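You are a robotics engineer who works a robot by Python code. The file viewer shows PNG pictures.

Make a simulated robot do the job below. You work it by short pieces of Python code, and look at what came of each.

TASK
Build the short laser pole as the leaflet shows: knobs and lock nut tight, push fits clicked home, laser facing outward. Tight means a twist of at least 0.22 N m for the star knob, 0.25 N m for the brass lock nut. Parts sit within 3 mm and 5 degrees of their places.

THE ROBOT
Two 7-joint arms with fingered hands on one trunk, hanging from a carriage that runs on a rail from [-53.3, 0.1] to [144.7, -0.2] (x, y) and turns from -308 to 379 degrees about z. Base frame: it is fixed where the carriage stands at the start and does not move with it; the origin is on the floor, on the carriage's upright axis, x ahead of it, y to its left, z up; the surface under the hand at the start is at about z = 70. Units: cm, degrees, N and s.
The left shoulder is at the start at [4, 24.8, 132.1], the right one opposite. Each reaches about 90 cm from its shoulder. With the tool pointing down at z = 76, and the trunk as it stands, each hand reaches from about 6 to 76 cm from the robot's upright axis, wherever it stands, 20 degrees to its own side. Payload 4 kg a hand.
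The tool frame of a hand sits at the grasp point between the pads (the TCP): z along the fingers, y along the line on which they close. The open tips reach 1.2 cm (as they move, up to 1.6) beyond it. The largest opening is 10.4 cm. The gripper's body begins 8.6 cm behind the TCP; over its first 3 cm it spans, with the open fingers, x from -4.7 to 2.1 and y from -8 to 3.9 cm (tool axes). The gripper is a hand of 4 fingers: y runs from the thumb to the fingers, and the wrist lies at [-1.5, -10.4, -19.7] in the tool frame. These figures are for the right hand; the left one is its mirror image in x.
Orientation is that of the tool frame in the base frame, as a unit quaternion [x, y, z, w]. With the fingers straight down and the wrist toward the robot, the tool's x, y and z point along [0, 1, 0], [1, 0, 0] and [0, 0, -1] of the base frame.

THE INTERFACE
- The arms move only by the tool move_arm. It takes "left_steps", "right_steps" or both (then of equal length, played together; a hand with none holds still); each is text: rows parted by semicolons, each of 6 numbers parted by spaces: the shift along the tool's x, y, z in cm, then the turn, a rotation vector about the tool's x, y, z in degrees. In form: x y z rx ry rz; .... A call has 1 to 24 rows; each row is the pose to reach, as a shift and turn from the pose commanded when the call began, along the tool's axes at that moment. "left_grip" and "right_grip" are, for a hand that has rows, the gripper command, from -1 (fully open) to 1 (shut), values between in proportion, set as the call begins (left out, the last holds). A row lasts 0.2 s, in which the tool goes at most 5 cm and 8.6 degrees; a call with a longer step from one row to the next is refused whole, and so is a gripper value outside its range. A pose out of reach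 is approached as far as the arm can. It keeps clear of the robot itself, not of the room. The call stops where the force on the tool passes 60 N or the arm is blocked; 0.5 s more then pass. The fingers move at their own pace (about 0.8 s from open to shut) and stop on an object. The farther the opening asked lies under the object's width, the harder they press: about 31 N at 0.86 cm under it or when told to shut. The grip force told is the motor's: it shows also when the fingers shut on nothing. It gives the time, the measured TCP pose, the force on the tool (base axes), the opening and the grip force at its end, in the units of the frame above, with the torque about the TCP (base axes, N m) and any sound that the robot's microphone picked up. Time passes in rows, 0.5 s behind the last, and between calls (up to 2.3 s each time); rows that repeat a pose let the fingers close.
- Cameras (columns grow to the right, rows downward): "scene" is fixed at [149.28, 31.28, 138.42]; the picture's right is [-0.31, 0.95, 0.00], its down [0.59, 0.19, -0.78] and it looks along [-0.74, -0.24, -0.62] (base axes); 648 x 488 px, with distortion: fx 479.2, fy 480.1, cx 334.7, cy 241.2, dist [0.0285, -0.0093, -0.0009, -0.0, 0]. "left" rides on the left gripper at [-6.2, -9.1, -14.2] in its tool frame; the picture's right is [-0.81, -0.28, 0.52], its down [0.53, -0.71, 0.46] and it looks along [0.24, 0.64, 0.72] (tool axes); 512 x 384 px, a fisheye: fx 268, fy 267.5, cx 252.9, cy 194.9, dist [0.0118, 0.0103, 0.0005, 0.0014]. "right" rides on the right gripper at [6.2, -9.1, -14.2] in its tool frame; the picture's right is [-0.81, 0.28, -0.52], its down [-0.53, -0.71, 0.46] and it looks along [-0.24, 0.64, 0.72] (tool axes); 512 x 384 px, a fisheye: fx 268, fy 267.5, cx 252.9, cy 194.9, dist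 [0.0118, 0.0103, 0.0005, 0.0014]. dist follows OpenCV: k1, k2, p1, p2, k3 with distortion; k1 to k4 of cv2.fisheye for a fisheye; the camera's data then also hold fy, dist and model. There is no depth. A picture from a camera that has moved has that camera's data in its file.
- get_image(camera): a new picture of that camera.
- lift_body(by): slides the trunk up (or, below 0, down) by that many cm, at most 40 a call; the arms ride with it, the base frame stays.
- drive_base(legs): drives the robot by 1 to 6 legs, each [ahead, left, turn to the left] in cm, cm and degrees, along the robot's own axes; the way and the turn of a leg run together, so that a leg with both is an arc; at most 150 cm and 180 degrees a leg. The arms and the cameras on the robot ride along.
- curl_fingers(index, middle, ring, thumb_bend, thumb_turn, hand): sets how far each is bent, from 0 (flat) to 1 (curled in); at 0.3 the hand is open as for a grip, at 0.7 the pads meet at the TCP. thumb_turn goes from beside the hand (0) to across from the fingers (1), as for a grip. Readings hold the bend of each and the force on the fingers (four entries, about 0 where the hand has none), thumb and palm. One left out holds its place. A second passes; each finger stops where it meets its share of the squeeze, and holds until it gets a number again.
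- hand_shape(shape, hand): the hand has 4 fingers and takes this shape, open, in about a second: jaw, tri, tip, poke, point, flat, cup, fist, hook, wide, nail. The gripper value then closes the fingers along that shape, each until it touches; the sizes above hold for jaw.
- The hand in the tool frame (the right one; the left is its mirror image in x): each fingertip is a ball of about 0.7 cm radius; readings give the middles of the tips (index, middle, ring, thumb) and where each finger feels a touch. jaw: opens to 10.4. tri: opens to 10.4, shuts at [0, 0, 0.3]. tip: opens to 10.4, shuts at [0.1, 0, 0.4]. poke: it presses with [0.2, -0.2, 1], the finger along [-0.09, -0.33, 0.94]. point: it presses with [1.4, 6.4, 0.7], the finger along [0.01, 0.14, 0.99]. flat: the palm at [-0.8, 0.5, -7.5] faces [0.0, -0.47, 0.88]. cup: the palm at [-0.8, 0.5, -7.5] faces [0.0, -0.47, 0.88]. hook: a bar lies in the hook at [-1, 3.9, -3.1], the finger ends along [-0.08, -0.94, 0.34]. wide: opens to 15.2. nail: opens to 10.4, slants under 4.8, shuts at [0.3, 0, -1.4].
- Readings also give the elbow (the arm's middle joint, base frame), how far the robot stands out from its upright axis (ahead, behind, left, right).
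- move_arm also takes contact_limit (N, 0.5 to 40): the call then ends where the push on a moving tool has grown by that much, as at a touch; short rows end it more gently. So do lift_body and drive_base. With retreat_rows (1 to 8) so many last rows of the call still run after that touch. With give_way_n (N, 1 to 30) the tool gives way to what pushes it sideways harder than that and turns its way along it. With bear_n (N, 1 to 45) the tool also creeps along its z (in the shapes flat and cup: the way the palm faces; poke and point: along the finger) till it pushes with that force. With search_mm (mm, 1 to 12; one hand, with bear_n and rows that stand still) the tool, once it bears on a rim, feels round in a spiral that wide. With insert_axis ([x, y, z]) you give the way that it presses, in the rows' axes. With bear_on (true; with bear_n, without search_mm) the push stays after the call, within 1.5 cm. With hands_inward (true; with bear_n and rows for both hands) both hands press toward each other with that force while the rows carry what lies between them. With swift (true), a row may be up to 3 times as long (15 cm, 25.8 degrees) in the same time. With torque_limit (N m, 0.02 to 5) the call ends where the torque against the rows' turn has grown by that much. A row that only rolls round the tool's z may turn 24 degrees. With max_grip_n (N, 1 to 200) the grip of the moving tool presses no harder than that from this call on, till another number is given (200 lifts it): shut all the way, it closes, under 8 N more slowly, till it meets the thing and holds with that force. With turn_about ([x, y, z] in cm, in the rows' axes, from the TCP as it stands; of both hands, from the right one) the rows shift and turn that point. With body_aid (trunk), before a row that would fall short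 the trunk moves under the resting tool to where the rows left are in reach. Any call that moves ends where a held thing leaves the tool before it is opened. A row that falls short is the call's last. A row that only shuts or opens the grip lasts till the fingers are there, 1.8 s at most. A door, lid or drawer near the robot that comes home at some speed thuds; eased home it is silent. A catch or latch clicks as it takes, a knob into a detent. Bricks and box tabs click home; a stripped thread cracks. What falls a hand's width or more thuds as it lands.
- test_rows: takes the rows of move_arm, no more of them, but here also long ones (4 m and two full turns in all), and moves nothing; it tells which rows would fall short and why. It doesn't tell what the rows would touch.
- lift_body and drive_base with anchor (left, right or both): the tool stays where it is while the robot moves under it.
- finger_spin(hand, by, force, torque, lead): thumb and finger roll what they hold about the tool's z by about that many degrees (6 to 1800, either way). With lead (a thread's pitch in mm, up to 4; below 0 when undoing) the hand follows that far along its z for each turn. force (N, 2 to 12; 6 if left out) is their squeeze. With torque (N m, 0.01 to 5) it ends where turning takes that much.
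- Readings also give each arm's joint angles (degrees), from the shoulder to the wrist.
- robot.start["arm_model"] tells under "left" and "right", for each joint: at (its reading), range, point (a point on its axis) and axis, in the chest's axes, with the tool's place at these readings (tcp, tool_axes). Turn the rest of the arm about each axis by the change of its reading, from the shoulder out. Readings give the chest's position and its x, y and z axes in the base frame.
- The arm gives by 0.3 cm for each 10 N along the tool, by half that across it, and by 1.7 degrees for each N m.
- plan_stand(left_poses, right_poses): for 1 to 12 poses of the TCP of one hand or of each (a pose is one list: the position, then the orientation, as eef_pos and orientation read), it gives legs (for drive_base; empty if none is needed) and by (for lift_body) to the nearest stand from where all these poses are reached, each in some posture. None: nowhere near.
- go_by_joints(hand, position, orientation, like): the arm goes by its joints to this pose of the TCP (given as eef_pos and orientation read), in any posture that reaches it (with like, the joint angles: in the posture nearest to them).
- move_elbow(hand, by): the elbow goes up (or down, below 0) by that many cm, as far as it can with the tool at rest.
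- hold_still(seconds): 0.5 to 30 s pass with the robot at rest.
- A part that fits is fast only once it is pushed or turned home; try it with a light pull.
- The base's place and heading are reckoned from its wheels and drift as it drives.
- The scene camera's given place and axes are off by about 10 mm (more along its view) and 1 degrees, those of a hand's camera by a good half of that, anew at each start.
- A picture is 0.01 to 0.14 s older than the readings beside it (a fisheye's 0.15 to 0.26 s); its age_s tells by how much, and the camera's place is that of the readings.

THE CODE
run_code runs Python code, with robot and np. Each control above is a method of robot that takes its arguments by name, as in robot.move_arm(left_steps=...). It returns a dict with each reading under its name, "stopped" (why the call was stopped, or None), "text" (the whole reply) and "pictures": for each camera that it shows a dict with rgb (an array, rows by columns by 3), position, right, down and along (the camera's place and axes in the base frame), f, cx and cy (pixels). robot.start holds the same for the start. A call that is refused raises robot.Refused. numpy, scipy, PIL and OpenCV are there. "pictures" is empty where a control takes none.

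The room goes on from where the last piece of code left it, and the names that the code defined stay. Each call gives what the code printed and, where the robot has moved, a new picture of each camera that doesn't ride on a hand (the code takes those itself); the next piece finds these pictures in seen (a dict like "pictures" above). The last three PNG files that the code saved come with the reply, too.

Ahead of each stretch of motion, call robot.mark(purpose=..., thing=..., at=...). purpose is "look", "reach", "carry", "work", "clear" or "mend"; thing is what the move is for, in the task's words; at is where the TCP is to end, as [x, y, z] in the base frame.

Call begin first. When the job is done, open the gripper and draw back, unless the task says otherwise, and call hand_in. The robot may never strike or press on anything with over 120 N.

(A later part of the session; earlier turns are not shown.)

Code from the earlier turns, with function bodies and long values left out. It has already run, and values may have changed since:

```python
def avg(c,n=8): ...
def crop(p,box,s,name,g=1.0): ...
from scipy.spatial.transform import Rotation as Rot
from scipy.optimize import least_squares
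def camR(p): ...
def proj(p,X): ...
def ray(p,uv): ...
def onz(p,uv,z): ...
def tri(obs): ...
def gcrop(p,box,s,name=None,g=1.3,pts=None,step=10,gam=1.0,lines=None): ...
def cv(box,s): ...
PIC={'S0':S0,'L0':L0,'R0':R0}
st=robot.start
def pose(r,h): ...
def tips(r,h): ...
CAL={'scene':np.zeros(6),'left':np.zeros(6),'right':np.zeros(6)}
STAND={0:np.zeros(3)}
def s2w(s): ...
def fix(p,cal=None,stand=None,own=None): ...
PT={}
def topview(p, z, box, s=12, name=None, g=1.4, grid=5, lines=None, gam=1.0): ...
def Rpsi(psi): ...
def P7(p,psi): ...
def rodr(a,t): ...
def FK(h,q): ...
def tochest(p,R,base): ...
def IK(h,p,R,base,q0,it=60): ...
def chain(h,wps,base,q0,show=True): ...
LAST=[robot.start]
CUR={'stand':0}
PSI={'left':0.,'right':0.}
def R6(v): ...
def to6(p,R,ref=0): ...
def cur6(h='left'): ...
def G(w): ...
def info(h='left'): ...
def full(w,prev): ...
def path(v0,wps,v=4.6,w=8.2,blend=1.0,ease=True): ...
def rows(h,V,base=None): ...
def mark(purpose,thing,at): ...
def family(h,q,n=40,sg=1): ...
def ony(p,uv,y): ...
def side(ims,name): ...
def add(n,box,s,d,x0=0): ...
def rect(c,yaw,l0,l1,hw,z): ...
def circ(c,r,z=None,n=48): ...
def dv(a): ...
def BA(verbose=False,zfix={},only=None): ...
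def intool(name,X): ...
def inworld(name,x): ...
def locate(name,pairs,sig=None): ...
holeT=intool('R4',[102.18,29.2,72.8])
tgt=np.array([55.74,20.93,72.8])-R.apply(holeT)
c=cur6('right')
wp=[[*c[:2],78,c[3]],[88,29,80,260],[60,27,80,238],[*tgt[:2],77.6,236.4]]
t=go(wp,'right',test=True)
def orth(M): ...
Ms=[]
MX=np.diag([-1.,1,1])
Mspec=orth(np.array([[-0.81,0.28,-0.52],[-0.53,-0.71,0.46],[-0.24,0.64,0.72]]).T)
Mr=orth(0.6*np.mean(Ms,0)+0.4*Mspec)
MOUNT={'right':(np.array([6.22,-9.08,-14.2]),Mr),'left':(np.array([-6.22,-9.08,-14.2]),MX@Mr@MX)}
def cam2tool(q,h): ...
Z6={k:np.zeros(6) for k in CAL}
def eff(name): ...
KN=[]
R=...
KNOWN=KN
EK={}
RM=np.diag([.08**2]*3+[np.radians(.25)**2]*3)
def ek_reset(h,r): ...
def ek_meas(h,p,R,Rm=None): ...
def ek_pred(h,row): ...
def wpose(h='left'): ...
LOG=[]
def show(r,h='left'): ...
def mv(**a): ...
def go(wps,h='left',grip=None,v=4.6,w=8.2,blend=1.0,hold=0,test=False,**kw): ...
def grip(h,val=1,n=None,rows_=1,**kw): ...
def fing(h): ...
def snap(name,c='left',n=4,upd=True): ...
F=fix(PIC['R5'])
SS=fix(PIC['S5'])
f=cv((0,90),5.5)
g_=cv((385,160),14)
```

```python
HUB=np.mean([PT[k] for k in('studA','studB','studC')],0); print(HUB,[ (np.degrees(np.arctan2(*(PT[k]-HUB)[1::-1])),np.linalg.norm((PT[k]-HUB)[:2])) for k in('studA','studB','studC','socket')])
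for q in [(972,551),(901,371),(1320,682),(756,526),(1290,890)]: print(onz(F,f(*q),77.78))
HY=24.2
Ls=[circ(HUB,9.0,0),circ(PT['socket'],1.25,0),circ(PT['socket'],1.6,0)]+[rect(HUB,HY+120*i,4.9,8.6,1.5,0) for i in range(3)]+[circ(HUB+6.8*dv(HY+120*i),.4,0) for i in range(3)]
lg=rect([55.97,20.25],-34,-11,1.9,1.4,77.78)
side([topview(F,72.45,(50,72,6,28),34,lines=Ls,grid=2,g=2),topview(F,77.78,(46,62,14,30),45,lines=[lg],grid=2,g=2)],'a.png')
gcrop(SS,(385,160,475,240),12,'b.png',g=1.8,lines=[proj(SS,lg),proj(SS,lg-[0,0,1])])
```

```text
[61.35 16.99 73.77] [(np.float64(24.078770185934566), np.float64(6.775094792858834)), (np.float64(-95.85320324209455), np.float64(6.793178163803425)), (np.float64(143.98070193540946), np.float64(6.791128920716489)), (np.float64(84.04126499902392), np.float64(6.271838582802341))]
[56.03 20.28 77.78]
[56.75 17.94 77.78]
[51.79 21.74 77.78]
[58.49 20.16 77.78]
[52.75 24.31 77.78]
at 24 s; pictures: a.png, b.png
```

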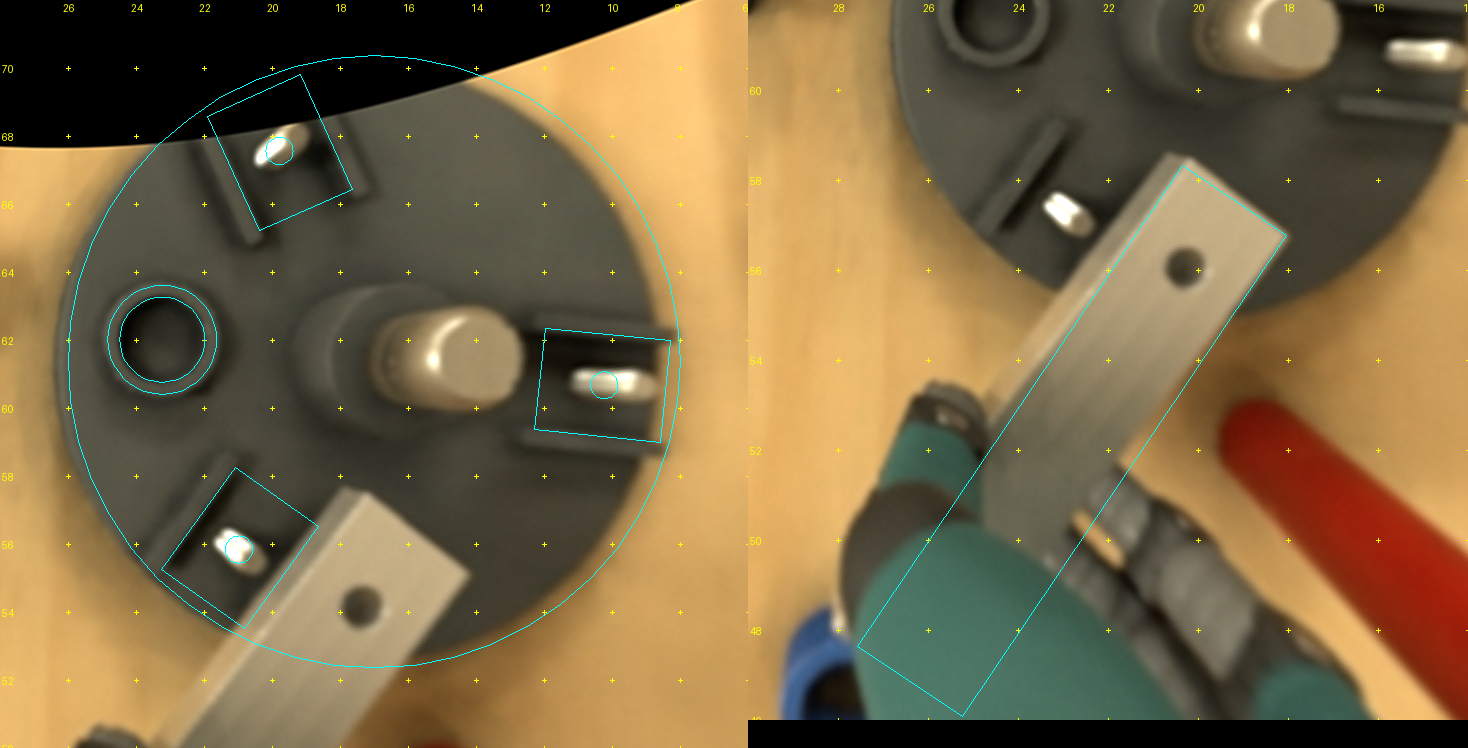

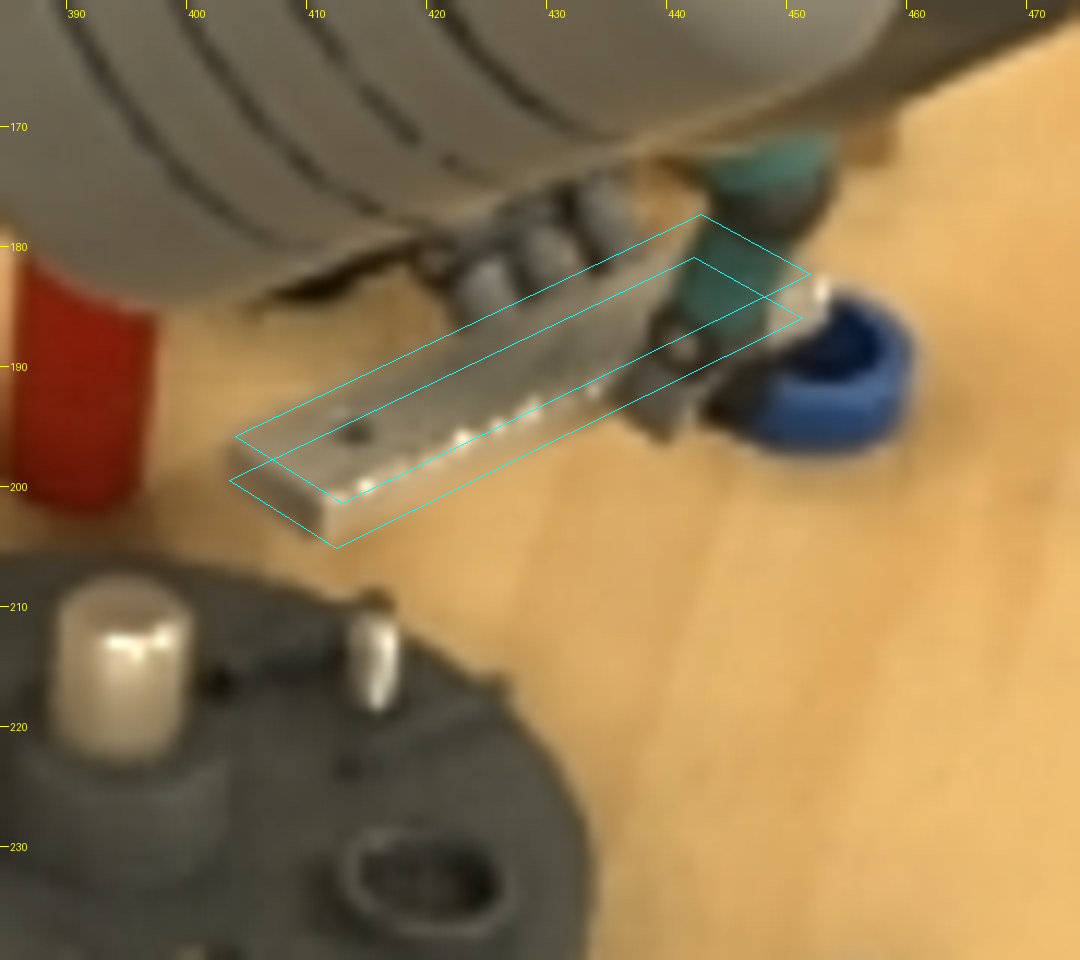

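```python
def shifted(h,X,Xn,dpsi=0,name=None):
    # pose that takes the held point X (world, as seen in picture name) to Xn, turned by dpsi about it
    c=cur6(h); p=eff(name)[0] if name else c[:3]
    Rz=Rot.from_euler('z',dpsi,degrees=True); pn=np.array(Xn)+Rz.apply(p-np.array(X))
    return np.r_[c[:3]+pn-p,c[3]+dpsi,c[4:]]
a=shifted('right',[56.02,20.25,77.78],[55.86,20.98,75.4],0.7,'R5'); b=a.copy(); b[2]-=2.9
mark('carry','leg',b)
r=go([a,b],'right',v=1.0,blend=.5,contact_limit=4); fing('right')
F=snap('R6','right'); gcrop(F,(40,90,330,330),4.5,'a.png',g=1.7,step=20)
```

```text
t 26.5 stop: stopped in row 7 (right hand): the force on the tool changed by as much as was asked; the commanded pose now lies on the row's line, as far along as the tool got | est [ 50.93  24.43  73.34 237.27   0.16  -0.28] meas [ 50.93  24.43  73.34 237.27   0.16  -0.28] F [0.6, -2.4, 2.0] T [-0.01, -0.04, 0.0] w 2.15 gf 21.6
    {'stopped in row 7 (right hand)': "the force on the tool changed by as much as was asked; the commanded pose now lies on the row's line, as far along as the tool got"}
   tips [[0.52, 1.74, 0.31], [-1.04, 1.78, 0.36], [-2.79, 1.49, -0.01], [-0.12, -1.83, 0.34]] ff [12.9, 6.7, 2.7, 0.1, 21.5, 0.1] touch [[0.54, 1.39, 0.31], [-1.1, 1.28, 0.28], [-2.66, 1.23, 0.34], [-0.1, -1.49, 0.32]]
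at 27 s; pictures: scene, a.png
```

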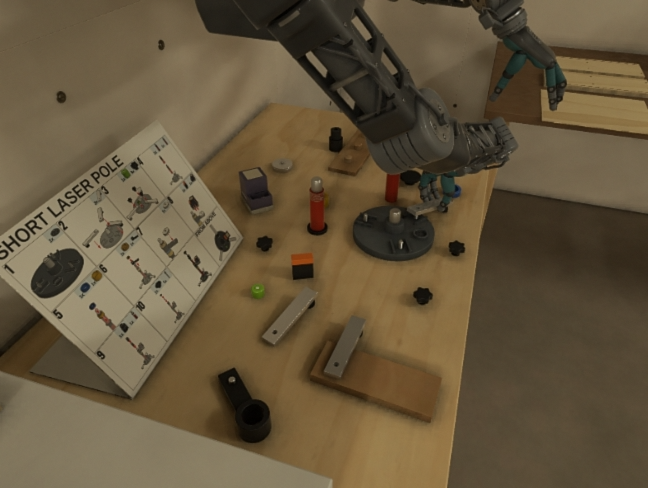

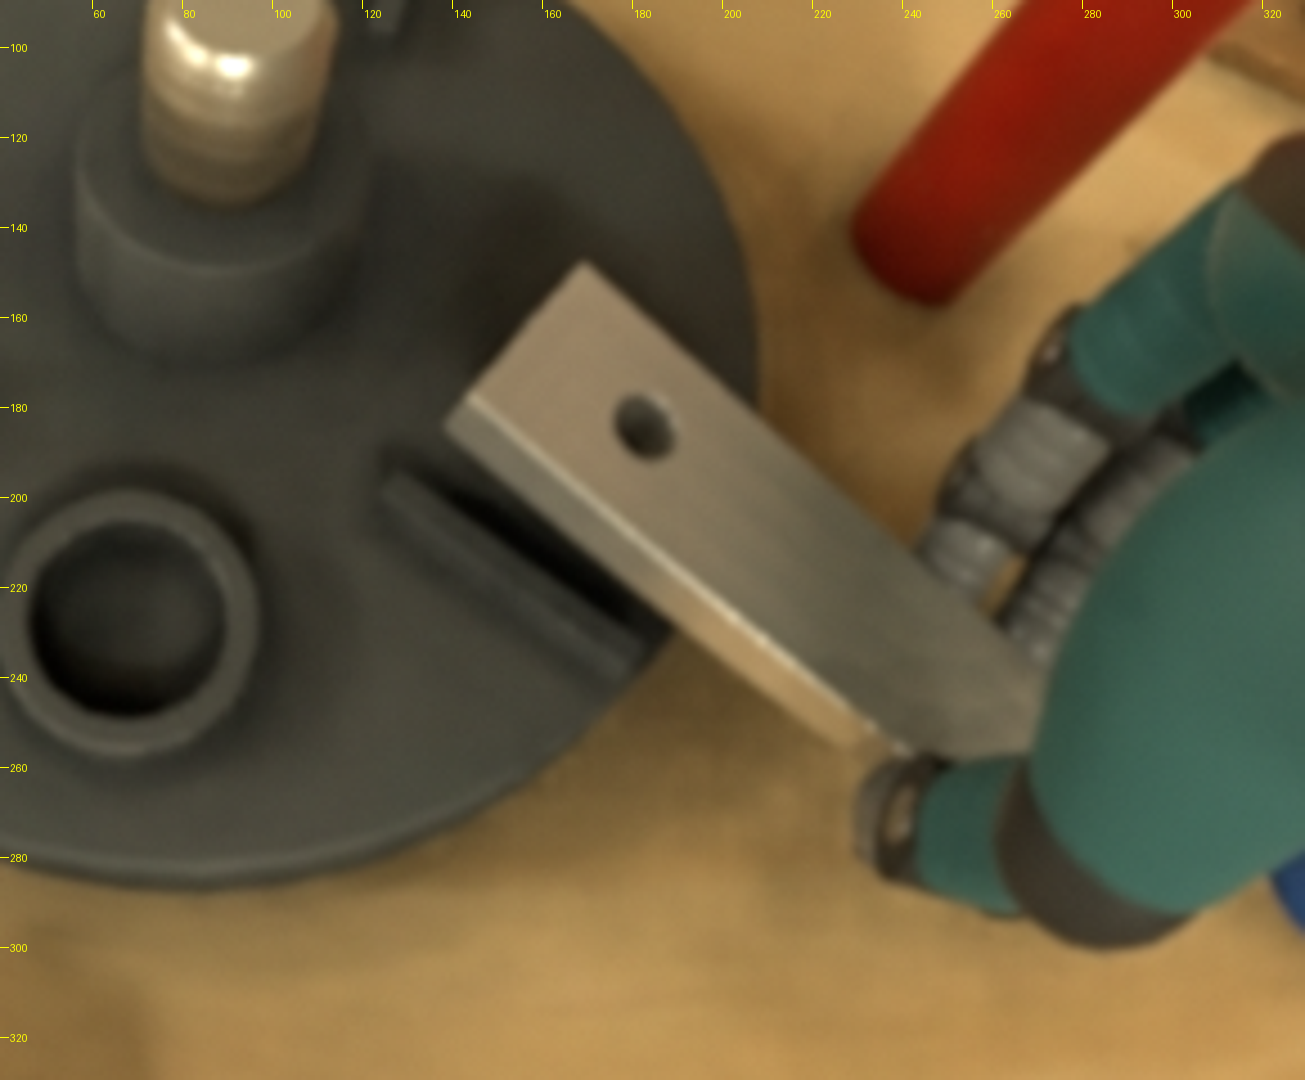

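```python
SS=snap('S6','scene',8); F=fix(PIC['R6'])
f=cv((40,90),4.5)
F=locate('R6',[('socket',f(128,620))]) 
gcrop(SS,(385,175,475,245),14,'a.png',g=1.8,pts=proj(SS,PT['studC']))
gcrop(F,(120,135,260,265),8,'b.png',g=1.8,lines=[proj(F,circ(PT['studC'],.3)),proj(F,circ(PT['studC'],.4,71.8)),proj(F,rect(HUB,144,4.9,8.6,1.5,72.4))])
```

```text
own [-0.12 -0.12  0.01 -0.14  0.12 -0.1 ] res [0.16]
at 27 s; pictures: a.png, b.png
```

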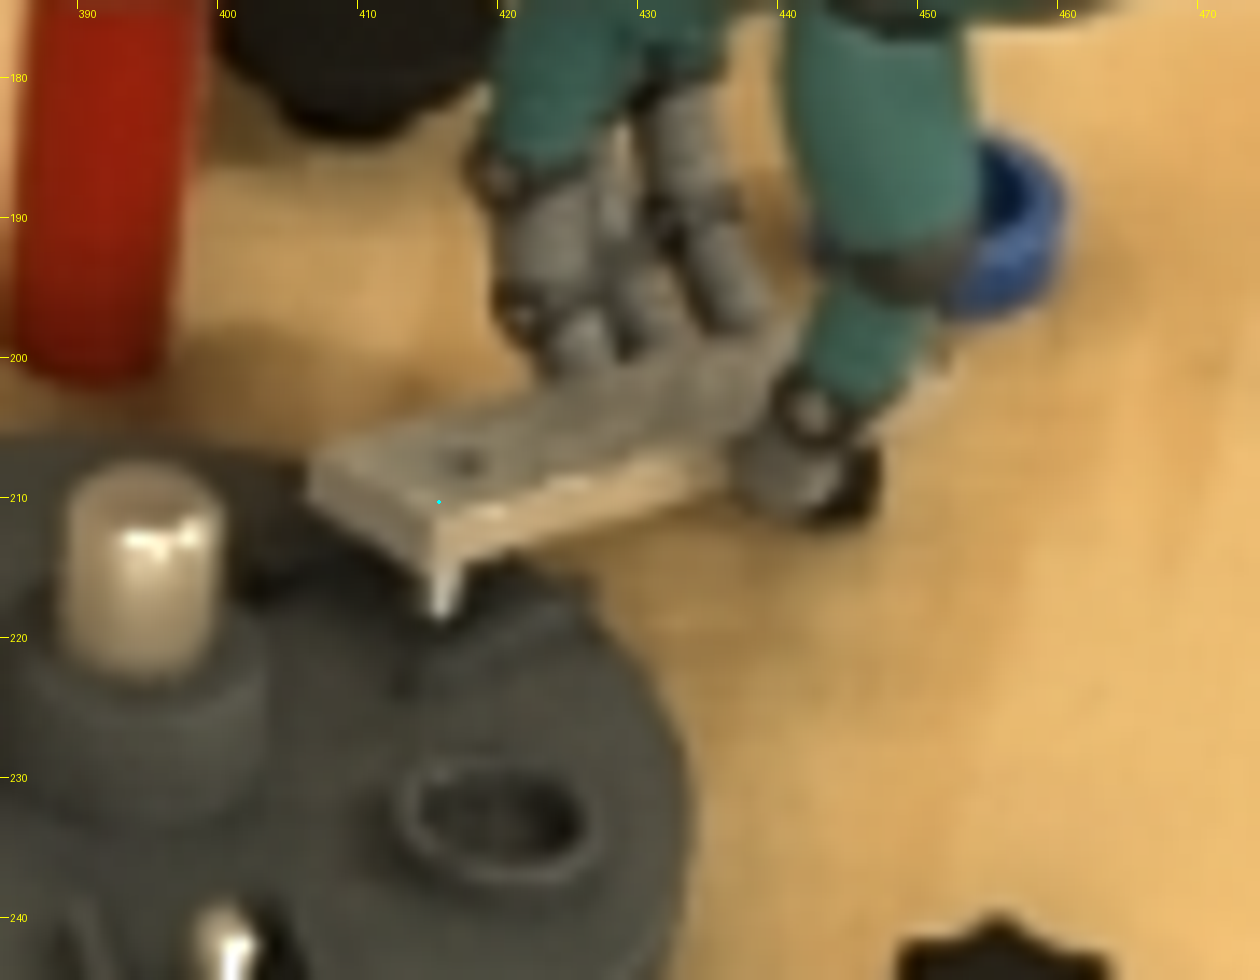

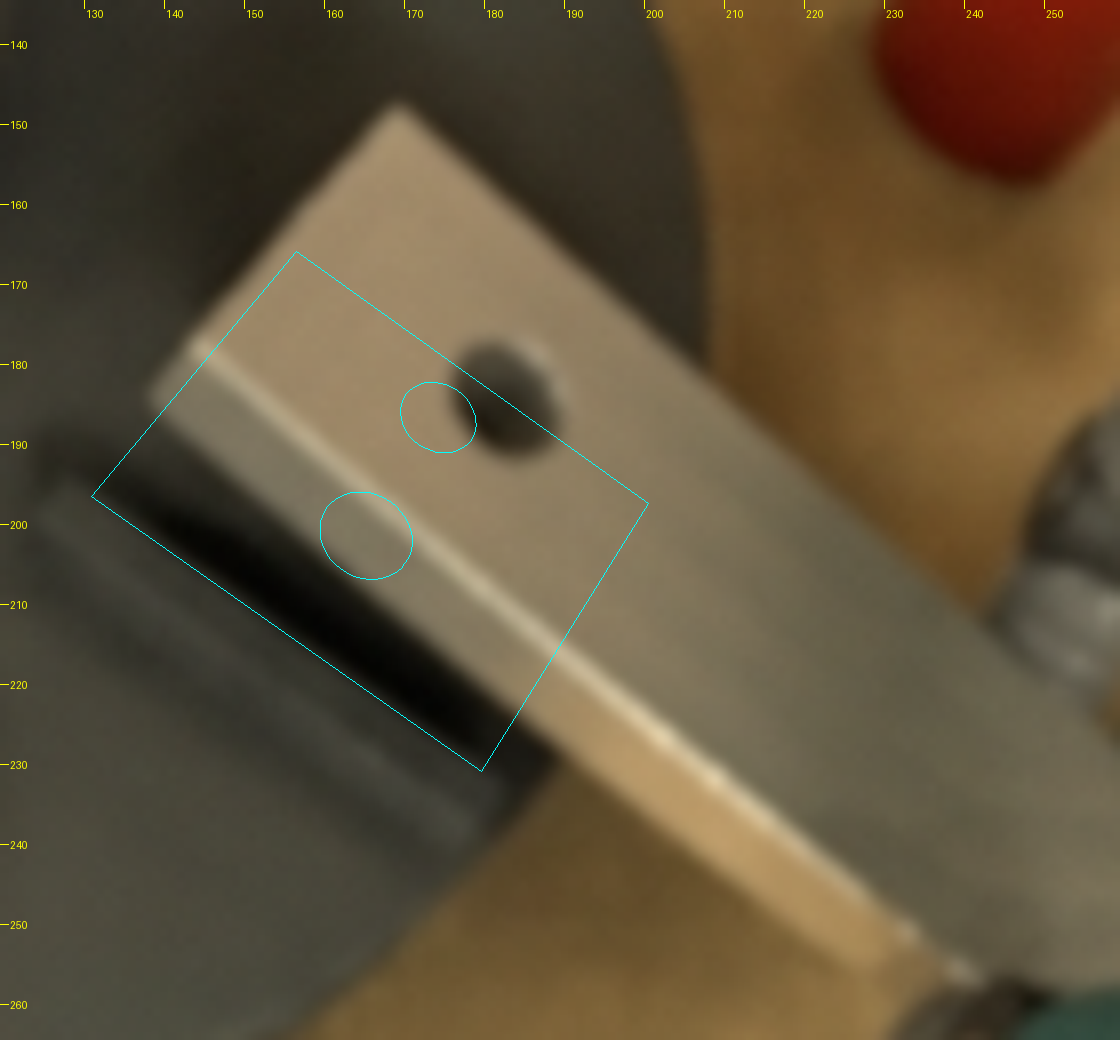

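```python
f=cv((120,135),8); g_=cv((385,175),14)
for a,b in [((506,400),(465,466)),((398,97),(312,462)),((188,342),(436,517)),((143,396),(432,568))]:
    X,e=tri([(F,np.array(f(*a))),(SS,np.array(g_(*b)))]); print(X,e,intool('R6',X))
print(to6(*eff('R6'),236),cur6('right'))
```

```text
[55.6  21.25 74.52] [[-0.5, 1.1], [-0.2, -0.2]] [ 5.7   0.04 -1.18]
[56.37 18.82 74.66] [[-1.2, 2.0], [-0.3, -0.5]] [ 7.66  1.66 -1.31]
[58.02 21.21 75.04] [[0.2, -0.4], [0.1, 0.1]] [ 7.75 -1.24 -1.7 ]
[58.2  21.24 74.21] [[-0.2, 0.5], [-0.1, -0.1]] [ 7.89 -1.36 -0.87]
[ 50.84  24.37  73.34 237.1   -0.1    0.04] [ 50.97  24.47  73.31 237.23   0.09  -0.18]
at 27 s; pictures: none, as the robot has not moved
```

```python
def about(v,X,Xn,rv):
    Rr=Rot.from_rotvec(np.radians(rv)); return to6(np.array(Xn)+Rr.apply(v[:3]-np.array(X)),Rr*R6(v),v[3])
c=cur6('right'); X=np.array([55.74,21.16,73.55]); ax=np.array([0.588,0.809,0])
a=about(c,X,X+[.05,-.07,0],5.5*ax); b=about(c,X,X+[.1,-.14,-.1],11*ax); d=about(c,X,X+[.1,-.14,-1.0],11*ax)
mark('mend','leg',d)
r=go([a,b,d],'right',v=.45,w=3,blend=.5,hold=1,contact_limit=5); fing('right')
F=snap('R7','right'); SS=snap('S7','scene',8)
side([gcrop(F,(40,110,270,300),3.6,None,g=1.8,step=20),gcrop(SS,(395,185,465,240),10,None,g=1.8,pts=proj(SS,PT['studC']))],'a.png')
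```

```text
t 28.5 stop: None | est [ 51.11  24.3   73.41 237.3    6.55   8.77] meas [ 51.1   24.31  73.38 237.47   6.54   8.85] F [-0.2, -0.3, -1.3] T [0.0, 0.03, 0.0] w 2.18 gf 21.6
   tips [[0.52, 1.74, 0.31], [-1.01, 1.77, 0.48], [-2.71, 1.52, -0.02], [-0.02, -1.91, 0.28]] ff [12.6, 6.1, 2.4, 0.0, 19.7, 0.1] touch [[0.59, 1.41, 0.2], [-1.01, 1.31, 0.4], [-2.62, 1.16, 0.4], [-0.11, -1.52, 0.29]]
at 28 s; pictures: scene, a.png
```

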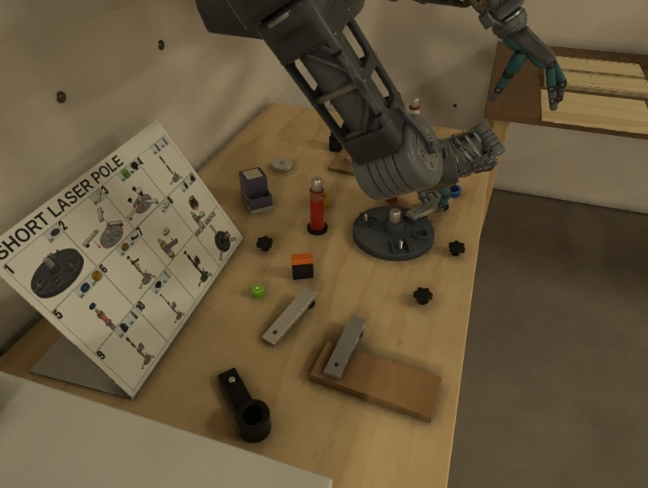

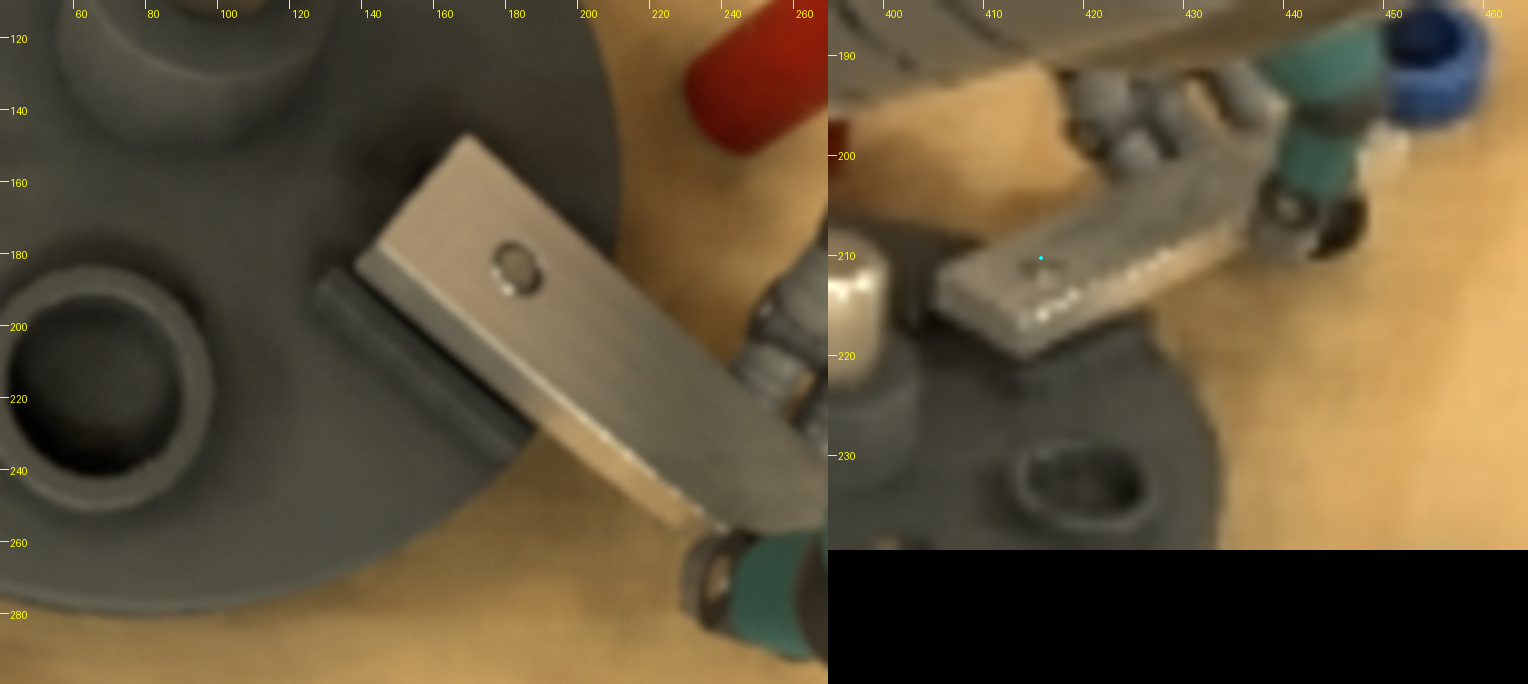

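```python
c=cur6('right'); d=c.copy(); d[2]-=1.2
mark('carry','leg',d)
r=go([d],'right',v=.35,hold=1,contact_limit=5); fing('right')
F=snap('R8','right'); SS=snap('S8','scene',8)
side([gcrop(F,(40,110,270,300),3.6,None,g=1.8,step=20),gcrop(SS,(395,185,465,240),10,None,g=1.8,pts=proj(SS,PT['studC']))],'a.png')
```

```text
t 30.1 stop: stopped in row 5 (right hand): the force on the tool changed by as much as was asked; the commanded pose now lies on the row's line, as far along as the tool got | est [ 51.03  24.26  72.56 237.58   6.42   8.89] meas [ 51.03  24.26  72.56 237.58   6.42   8.89] F [1.1, -0.6, 1.3] T [0.0, 0.0, 0.04] w 2.19 gf 22.1
    {'stopped in row 5 (right hand)': "the force on the tool changed by as much as was asked; the commanded pose now lies on the row's line, as far along as the tool got"}
   tips [[0.52, 1.74, 0.31], [-1.04, 1.74, 0.24], [-2.65, 1.41, -0.14], [-0.02, -2.02, 0.24]] ff [12.0, 6.6, 3.2, 0.0, 20.5, 0.0] touch [[0.63, 1.39, 0.31], [-0.94, 1.38, 0.37], [-2.69, 1.02, 0.38], [-0.03, -1.5, 0.29]]
at 30 s; pictures: scene, a.png
```

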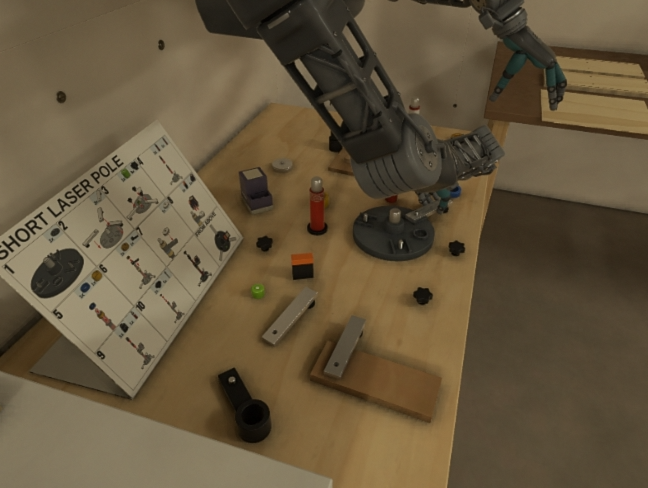

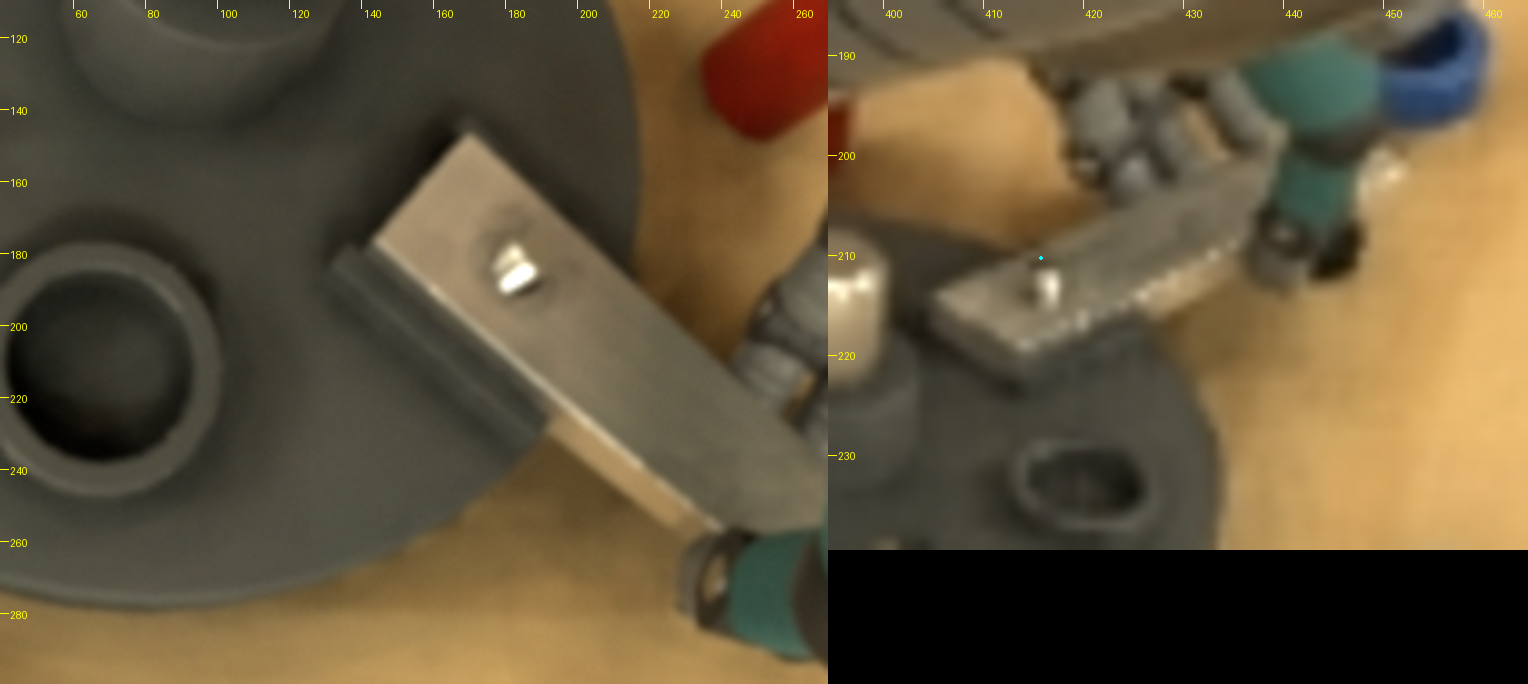

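```python
def release(h,w,wps,**kw):
    # open in place for one row, then flow on
    r=mv(**{h+'_steps':'0 0 0 0 0 0',h+'_grip':G(w)}); show(r,h)
    return go(wps,h,**kw)
c=cur6('right'); g=PT['leg2h']-6.0*dv(-3.7)
mark('clear','leg',[*c[:2],80])
r=mv(right_steps='0 0 0 0 0 0',right_grip=G(5.2)); show(r,'right')
mark('reach','leg',[*g[:2],72.6])
r=go([[*c[:2],79,c[3],3,4],[62,25,82,243],[88,18,82,268],[*g[:2],78,270]],'right',hold=1)
F=snap('R9','right'); gcrop(F,(60,60,360,330),4,'a.png',step=20,g=1.7,pts=proj(F,np.array(list(PT.values()))),lines=[proj(F,rect(PT['leg2h'],-3.7,-11,1.95,1.4,72.85))])
```

```text
t 31.3 stop: None | est [ 51.04  24.28  72.57 237.51   6.45   8.92] meas [ 51.01  24.24  72.52 237.58   6.42   8.89] F [0.53, 0.24, 0.57] T [0.02, 0.01, 0.01] w 5.14 gf 0.1
t 34.5 stop: None | est [ 95.35  16.31  77.96 269.78   0.03   0.03] meas [ 95.29  16.22  77.94 269.9    0.     0.  ] F [-0.5, 0.1, 0.5] T [-0.01, 0.0, 0.0] w 5.19 gf 0.0
at 34 s; pictures: scene, a.png
```

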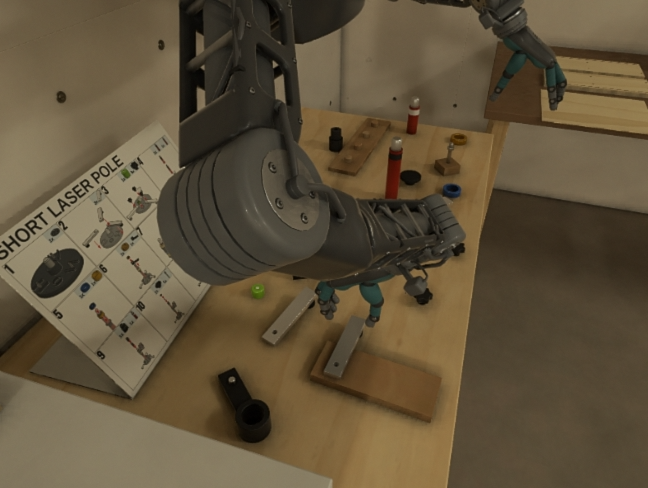

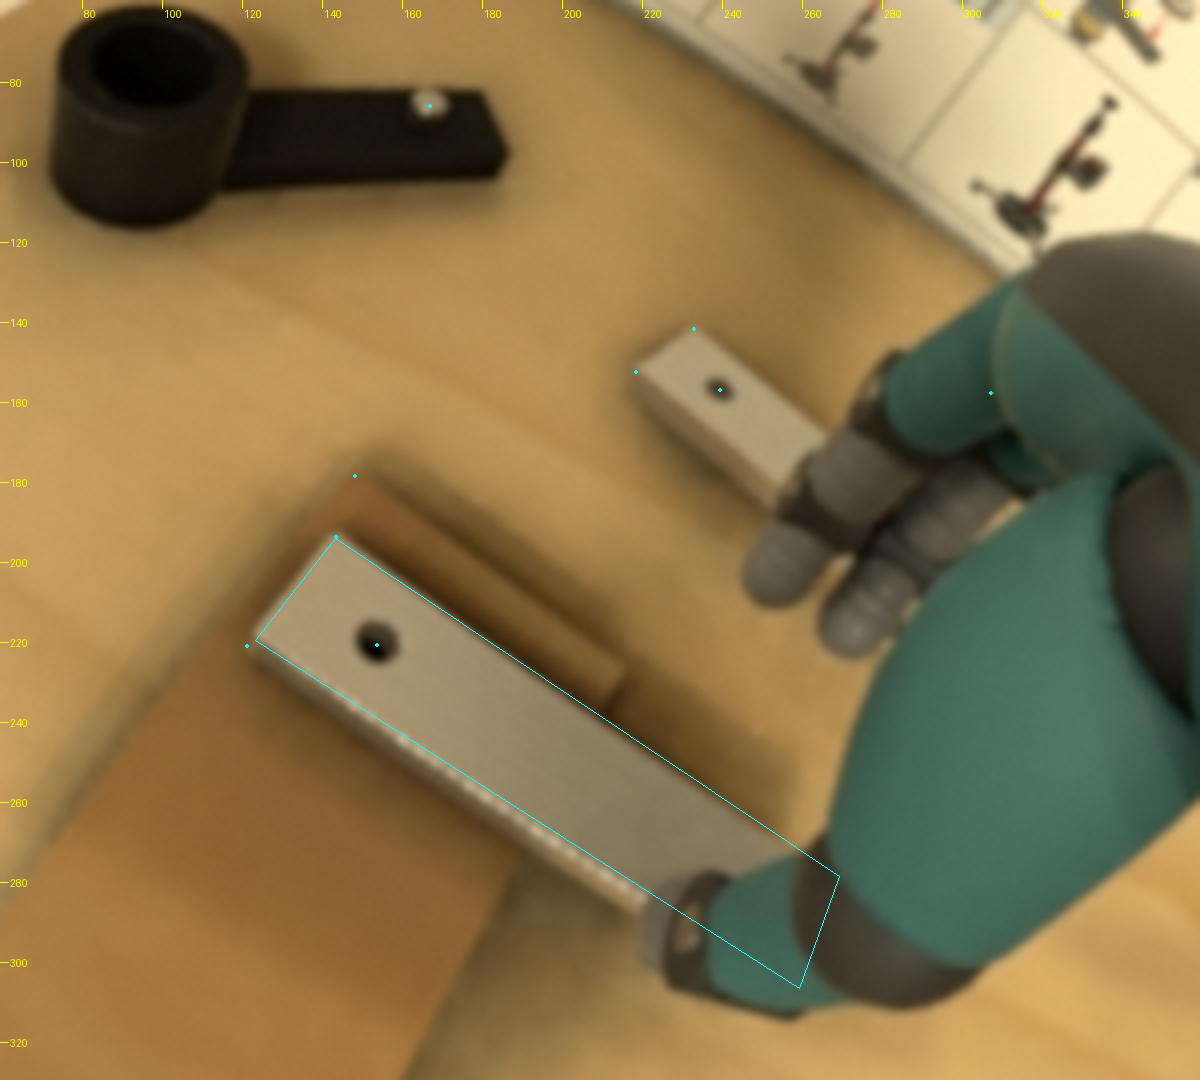

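```python
g=PT['leg2h']-6.0*dv(-4.1); g[2]=72.6
mark('reach','leg',g)
r=go([[*g,269.7]],'right',v=3)
assert not r['stopped']
r=grip('right',1,30,rows_=2)
assert 1.7<r['right_grip_width']<2.9
holeT=np.array([5.95,0.33,-0.2])
tgt=np.r_[PT['studA'][:2],72.8]-Rpsi(117.7).apply(holeT); print(tgt)
wp=[[*g[:2],78,269.7],[86,21,80,200],[*tgt[:2],78.5,125],[*tgt[:2],77,117.7]]
t=go(wp,'right',test=True)
if 'every row' in t:
    mark('carry','leg',tgt); go(wp,'right',hold=1); fing('right')
    F=snap('R10','right'); SS=snap('S10','scene',8)
    gcrop(F,(0,90,260,310),5.5,'a.png',g=2,step=20,pts=proj(F,np.r_[np.array(list(PT.values())),[inworld('R10',holeT)]]))
```

```text
t 35.2 stop: None | est [ 95.39  16.55  72.63 269.7   -0.03  -0.01] meas [ 95.32  16.47  72.7  269.9   -0.11   0.  ] F [-0.2, -0.2, 0.8] T [0.0, 0.0, 0.04] w 5.19 gf 0.0
t 37.1 stop: None | est [ 95.38  16.53  72.66 269.71  -0.03  -0.02] meas [ 95.34  16.47  72.73 269.9    0.     0.  ] F [0.09, -0.26, 0.01] T [-0.01, 0.01, -0.01] w 2.12 gf 30.0
   tips [[0.53, 1.87, 0.43], [-1.01, 1.69, 0.29], [-2.79, 1.48, 0.01], [0.15, -1.9, 0.23]] ff [16.4, 7.5, 3.3, 0.0, 27.3, 0.1] touch [[0.64, 1.46, 0.38], [-1.06, 1.32, 0.26], [-2.68, 1.0, -0.02], [0.18, -1.31, 0.26]]
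[72.96 22.23 72.6 ]
21 rows: every row is in reach
t 42.0 stop: None | est [ 73.    22.29  77.01 117.67  -0.03  -0.03] meas [ 73.11  22.41  77.04 117.77  -0.17  -0.28] F [0.9, 0.3, -1.4] T [0.03, 0.04, 0.04] w 1.79 gf 29.9
   tips [[0.73, 1.7, 0.39], [-1.09, 1.74, 0.45], [-2.84, 1.7, 0.04], [-0.38, -1.97, 0.36]] ff [13.8, 8.5, 6.1, 0.1, 28.5, 0.0] touch [[0.71, 1.25, 0.36], [-1.15, 1.3, 0.42], [-2.85, 1.23, 0.09], [-0.4, -1.53, 0.25]]
at 42 s; pictures: scene, a.png
```

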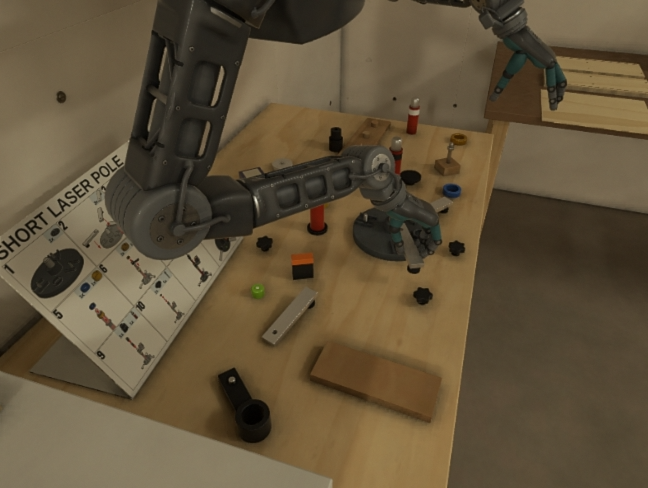

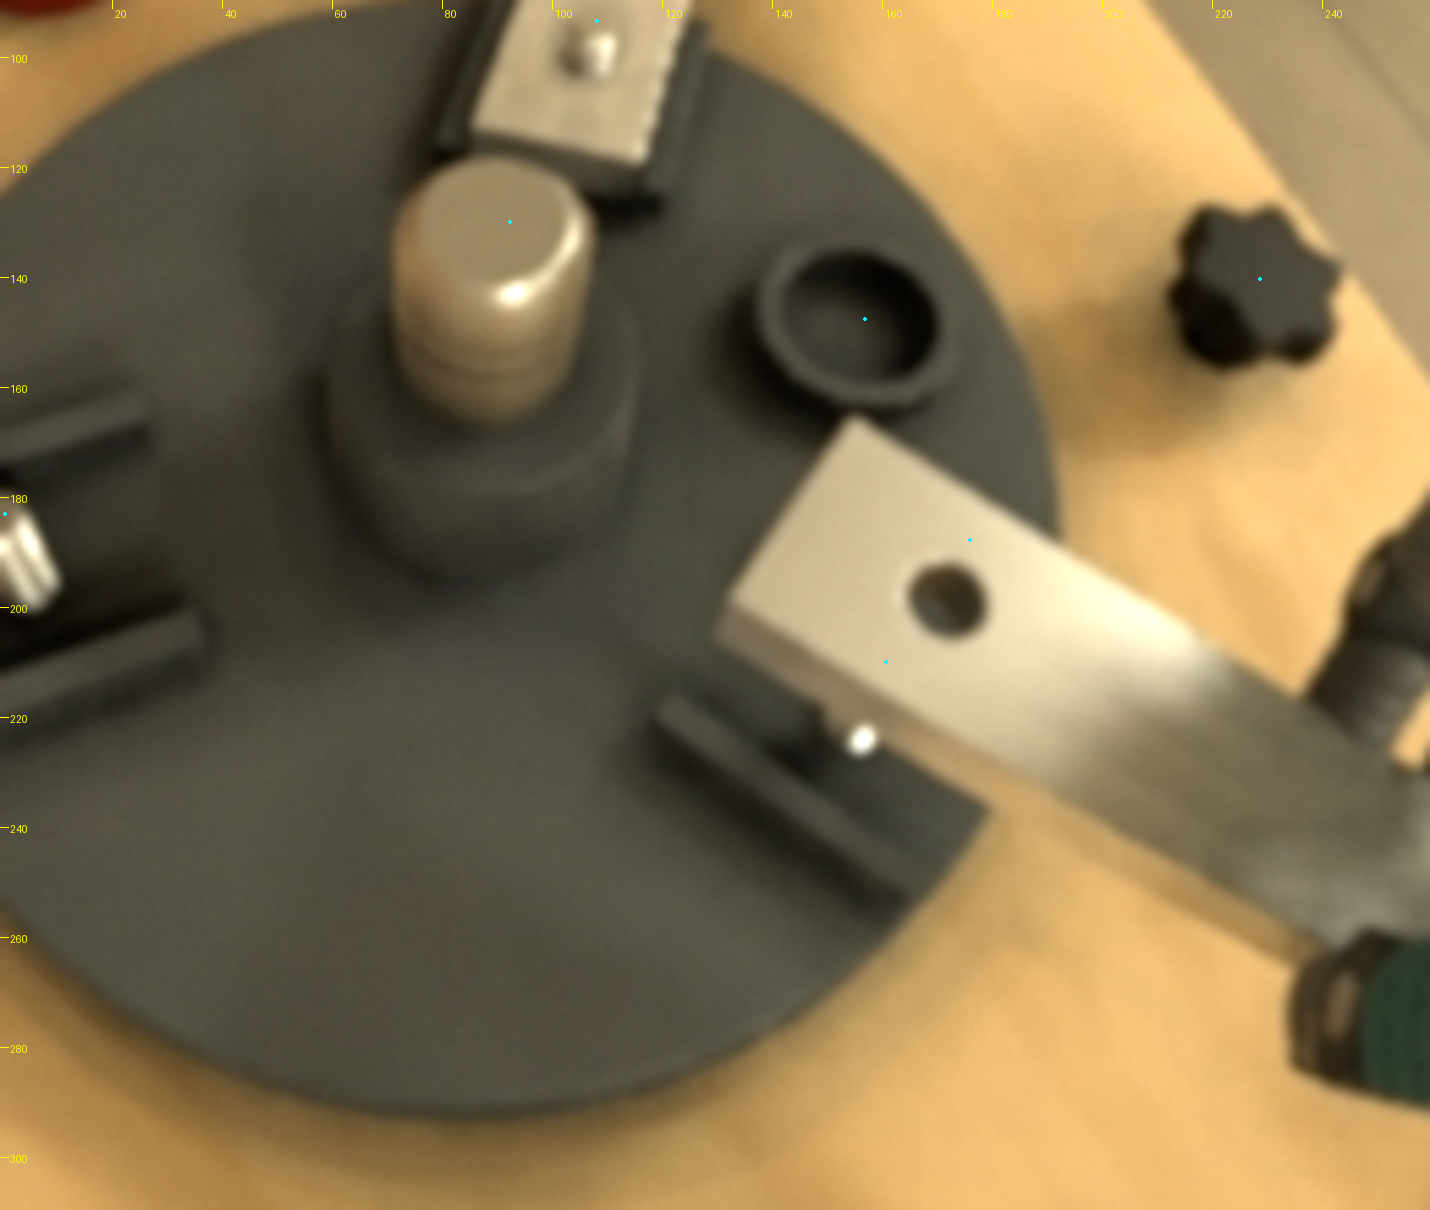

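```python
gcrop(SS,(380,200,460,285),14,'a.png',g=1.8,pts=proj(SS,PT['studA']))
add('R10',(0,90),5.5,{'hubtop':(495,221),'socket':(857,322),'knob1':(1262,279)})
BA(only=['studA','studB','studC','hubtop','socket','knob1'])
```

```text
hubtop [61.43 17.05 76.76] S0:0.4 L0:0.2 R0:0.4 R5:0.2 S5:0.0 R10:0.2
studA [67.57 19.77 73.75] S0:0.4 L0:0.7 R0:0.9 R5:0.5
studB [60.69 10.24 73.67] S0:0.4 L0:0.7 R0:0.6 R5:0.1
studC [55.89 21.   73.85] S0:0.2 L0:0.4 L2:0.6 R5:0.3 S5:0.6
socket [62.04 23.23 72.39] S0:0.4 L0:0.8 R0:0.6 L2:0.3 R5:0.6 S5:0.3 R10:0.2
knob1 [63.72 31.39 72.12] S0:0.3 L0:0.3 R0:0.4 R3:0.2 L2:0.3 R10:0.3
vial [88.73 -3.93 71.84] S0:1.0 L0:0.7 R0:1.4 R3:0.8 R4:0.9
{'scene': array([-0.55, -0.52,  1.95, -0.35,  0.4 , -0.34]), 'left': array([-0.11, -0.24,  1.6 ,  0.07, -0.24, -0.33]), 'right': array([ 0.22,  0.1 ,  0.35, -0.39,  0.3 , -0.35])} {0: array([0., 0., 0.]), 1: array([-0., -0.,  0.]), 2: array([ 0.07,  0.08, -0.06])} cost 52
{'L0': array([ 0.02, -0.  , -0.01, -0.03, -0.15, -0.01]), 'L2': array([-0.01,  0.  ,  0.02,  0.01,  0.04,  0.11]), 'R0': array([-0.02, -0.07,  0.04, -0.25,  0.12,  0.  ]), 'R10': array([-0.02,  0.03, -0.03, -0.06,  0.08,  0.13]), 'R3': array([ 0.03,  0.05,  0.03, -0.12,  0.23, -1.  ]), 'R4': array([-0.04, -0.06,  0.02, -0.08,  0.03,  0.03]), 'R5': array([ 0.04, -0.02, -0.03, -0.  , -0.04,  0.3 ])}
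at 42 s; pictures: a.png
```

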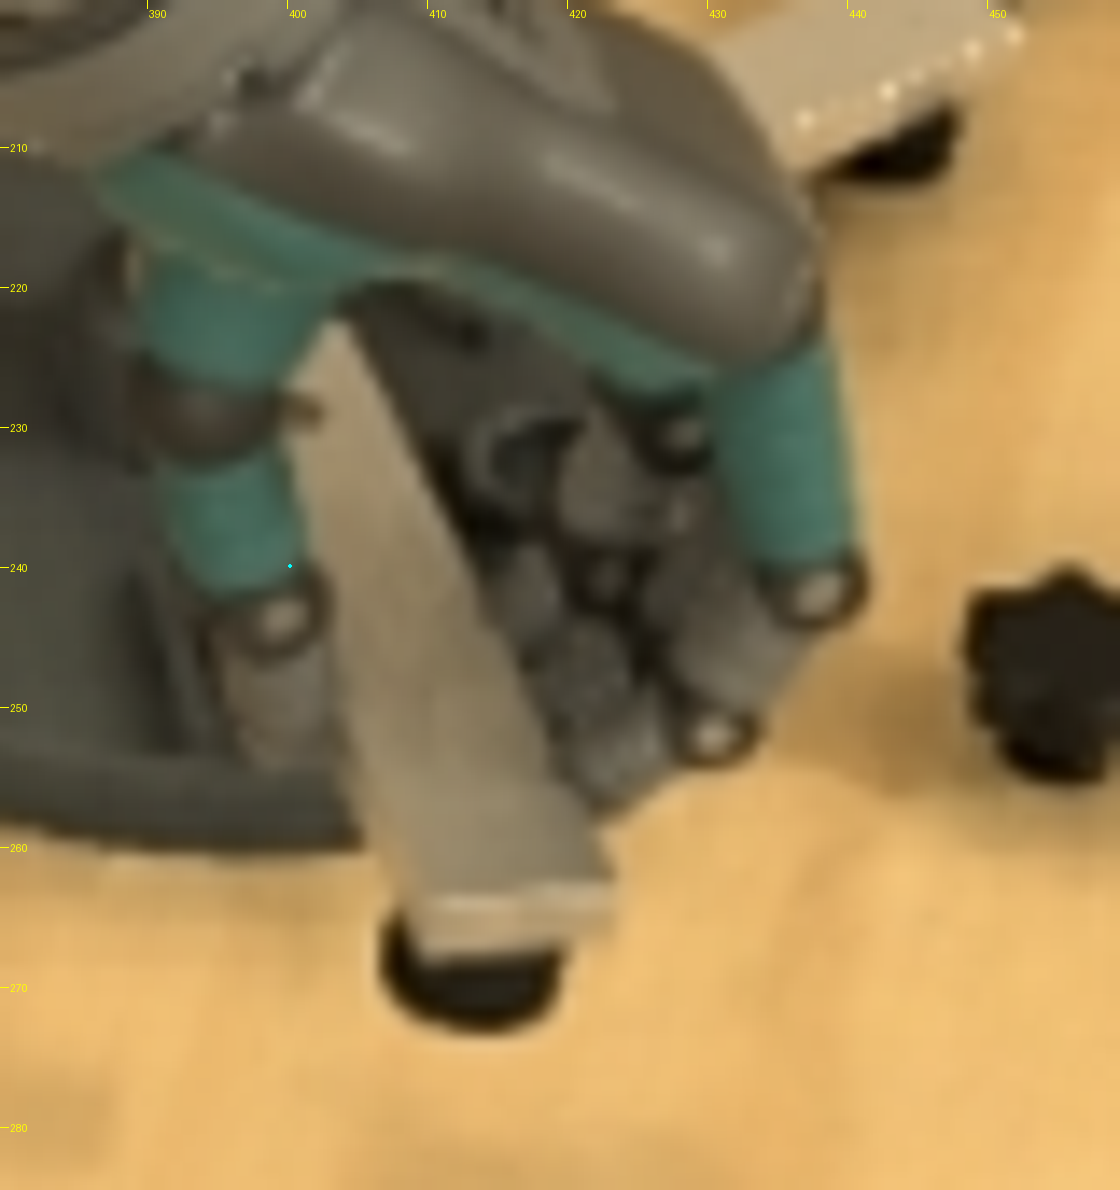

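```python
def Tm(x): return Rot.from_euler('ZYX',x[3:6],degrees=True)   # yaw, pitch, roll
def fitobj(x0,obs,sig=(2,2,2,10,10,10)):
    x0=np.array(x0,float)
    def res(x):
        R=Tm(x); r=[(x-x0)/sig]
        for p,m,uv in obs:
            m=np.array(m,float)
            if m.ndim==1: r.append((proj(p,x[:3]+R.apply(m))[0]-uv)/.5)
            else:
                A,B=x[:3]+R.apply(m)-p['position']; n=np.cross(A,B); r.append([n@ray(p,uv)[0]/np.linalg.norm(n)*p['f']/.5])
        return np.concatenate(r)
    o=least_squares(res,x0,loss='soft_l1',f_scale=2); C=np.linalg.inv(o.jac.T@o.jac)
    print('fit',o.x,'sd',np.sqrt(np.diag(C)),'res px',(o.fun[6:]*.5).round(1)); return o.x
F=fix(PIC['R10']); SS=fix(PIC['S10']); f=cv((0,90),5.5); g_=cv((380,200),14); hw=1.42; E=1.98; E2=-11.0; tk=.95
ob=[(F,(0,0,0),f(948,601)),(F,(E,-hw,0),f(855,414)),(F,(E,hw,0),f(730,598)),(F,(E,hw,-tk),f(713,638)),(F,[(E,-hw,0),(E2,-hw,0)],f(1297,695)),(F,[(E,hw,-tk),(E2,hw,-tk)],f(1288,966)),
(SS,(E,-hw,0),g_(340,318)),(SS,(E2,-hw,0),g_(618,886)),(SS,(E2,hw,0),g_(420,899)),(SS,(E2,hw,-tk),g_(424,962)),(SS,(0,0,0),g_(298,410))]
x=fitobj([67.6,19.6,77.2,207,0,0],ob); print(intool('R10',x[:3]),to6(*eff('R10'),117),cur6('right'))
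HUB=np.mean([PT[k] for k in('studA','studB','studC')],0); print(HUB)
```

```text
fit [ 68.08  19.45  77.03 209.07  -0.16   1.31] sd [0.03 0.04 0.08 0.34 0.53 1.43] res px [-0.2 -0.5  0.2  0.6 -0.2 -0.   0.3 -0.2  0.5 -0.4 -0.5  0.3  0.4 -0.1  0.3  0.6 -0.6 -0.2 -1.1 -0. ]
[ 5.82 -0.35 -0.07] [ 73.07  22.47  76.97 117.83  -0.21  -0.22] [ 73.06  22.4   77.   117.69  -0.05  -0.06]
[61.39 17.   73.76]
at 42 s; pictures: none, as the robot has not moved
```

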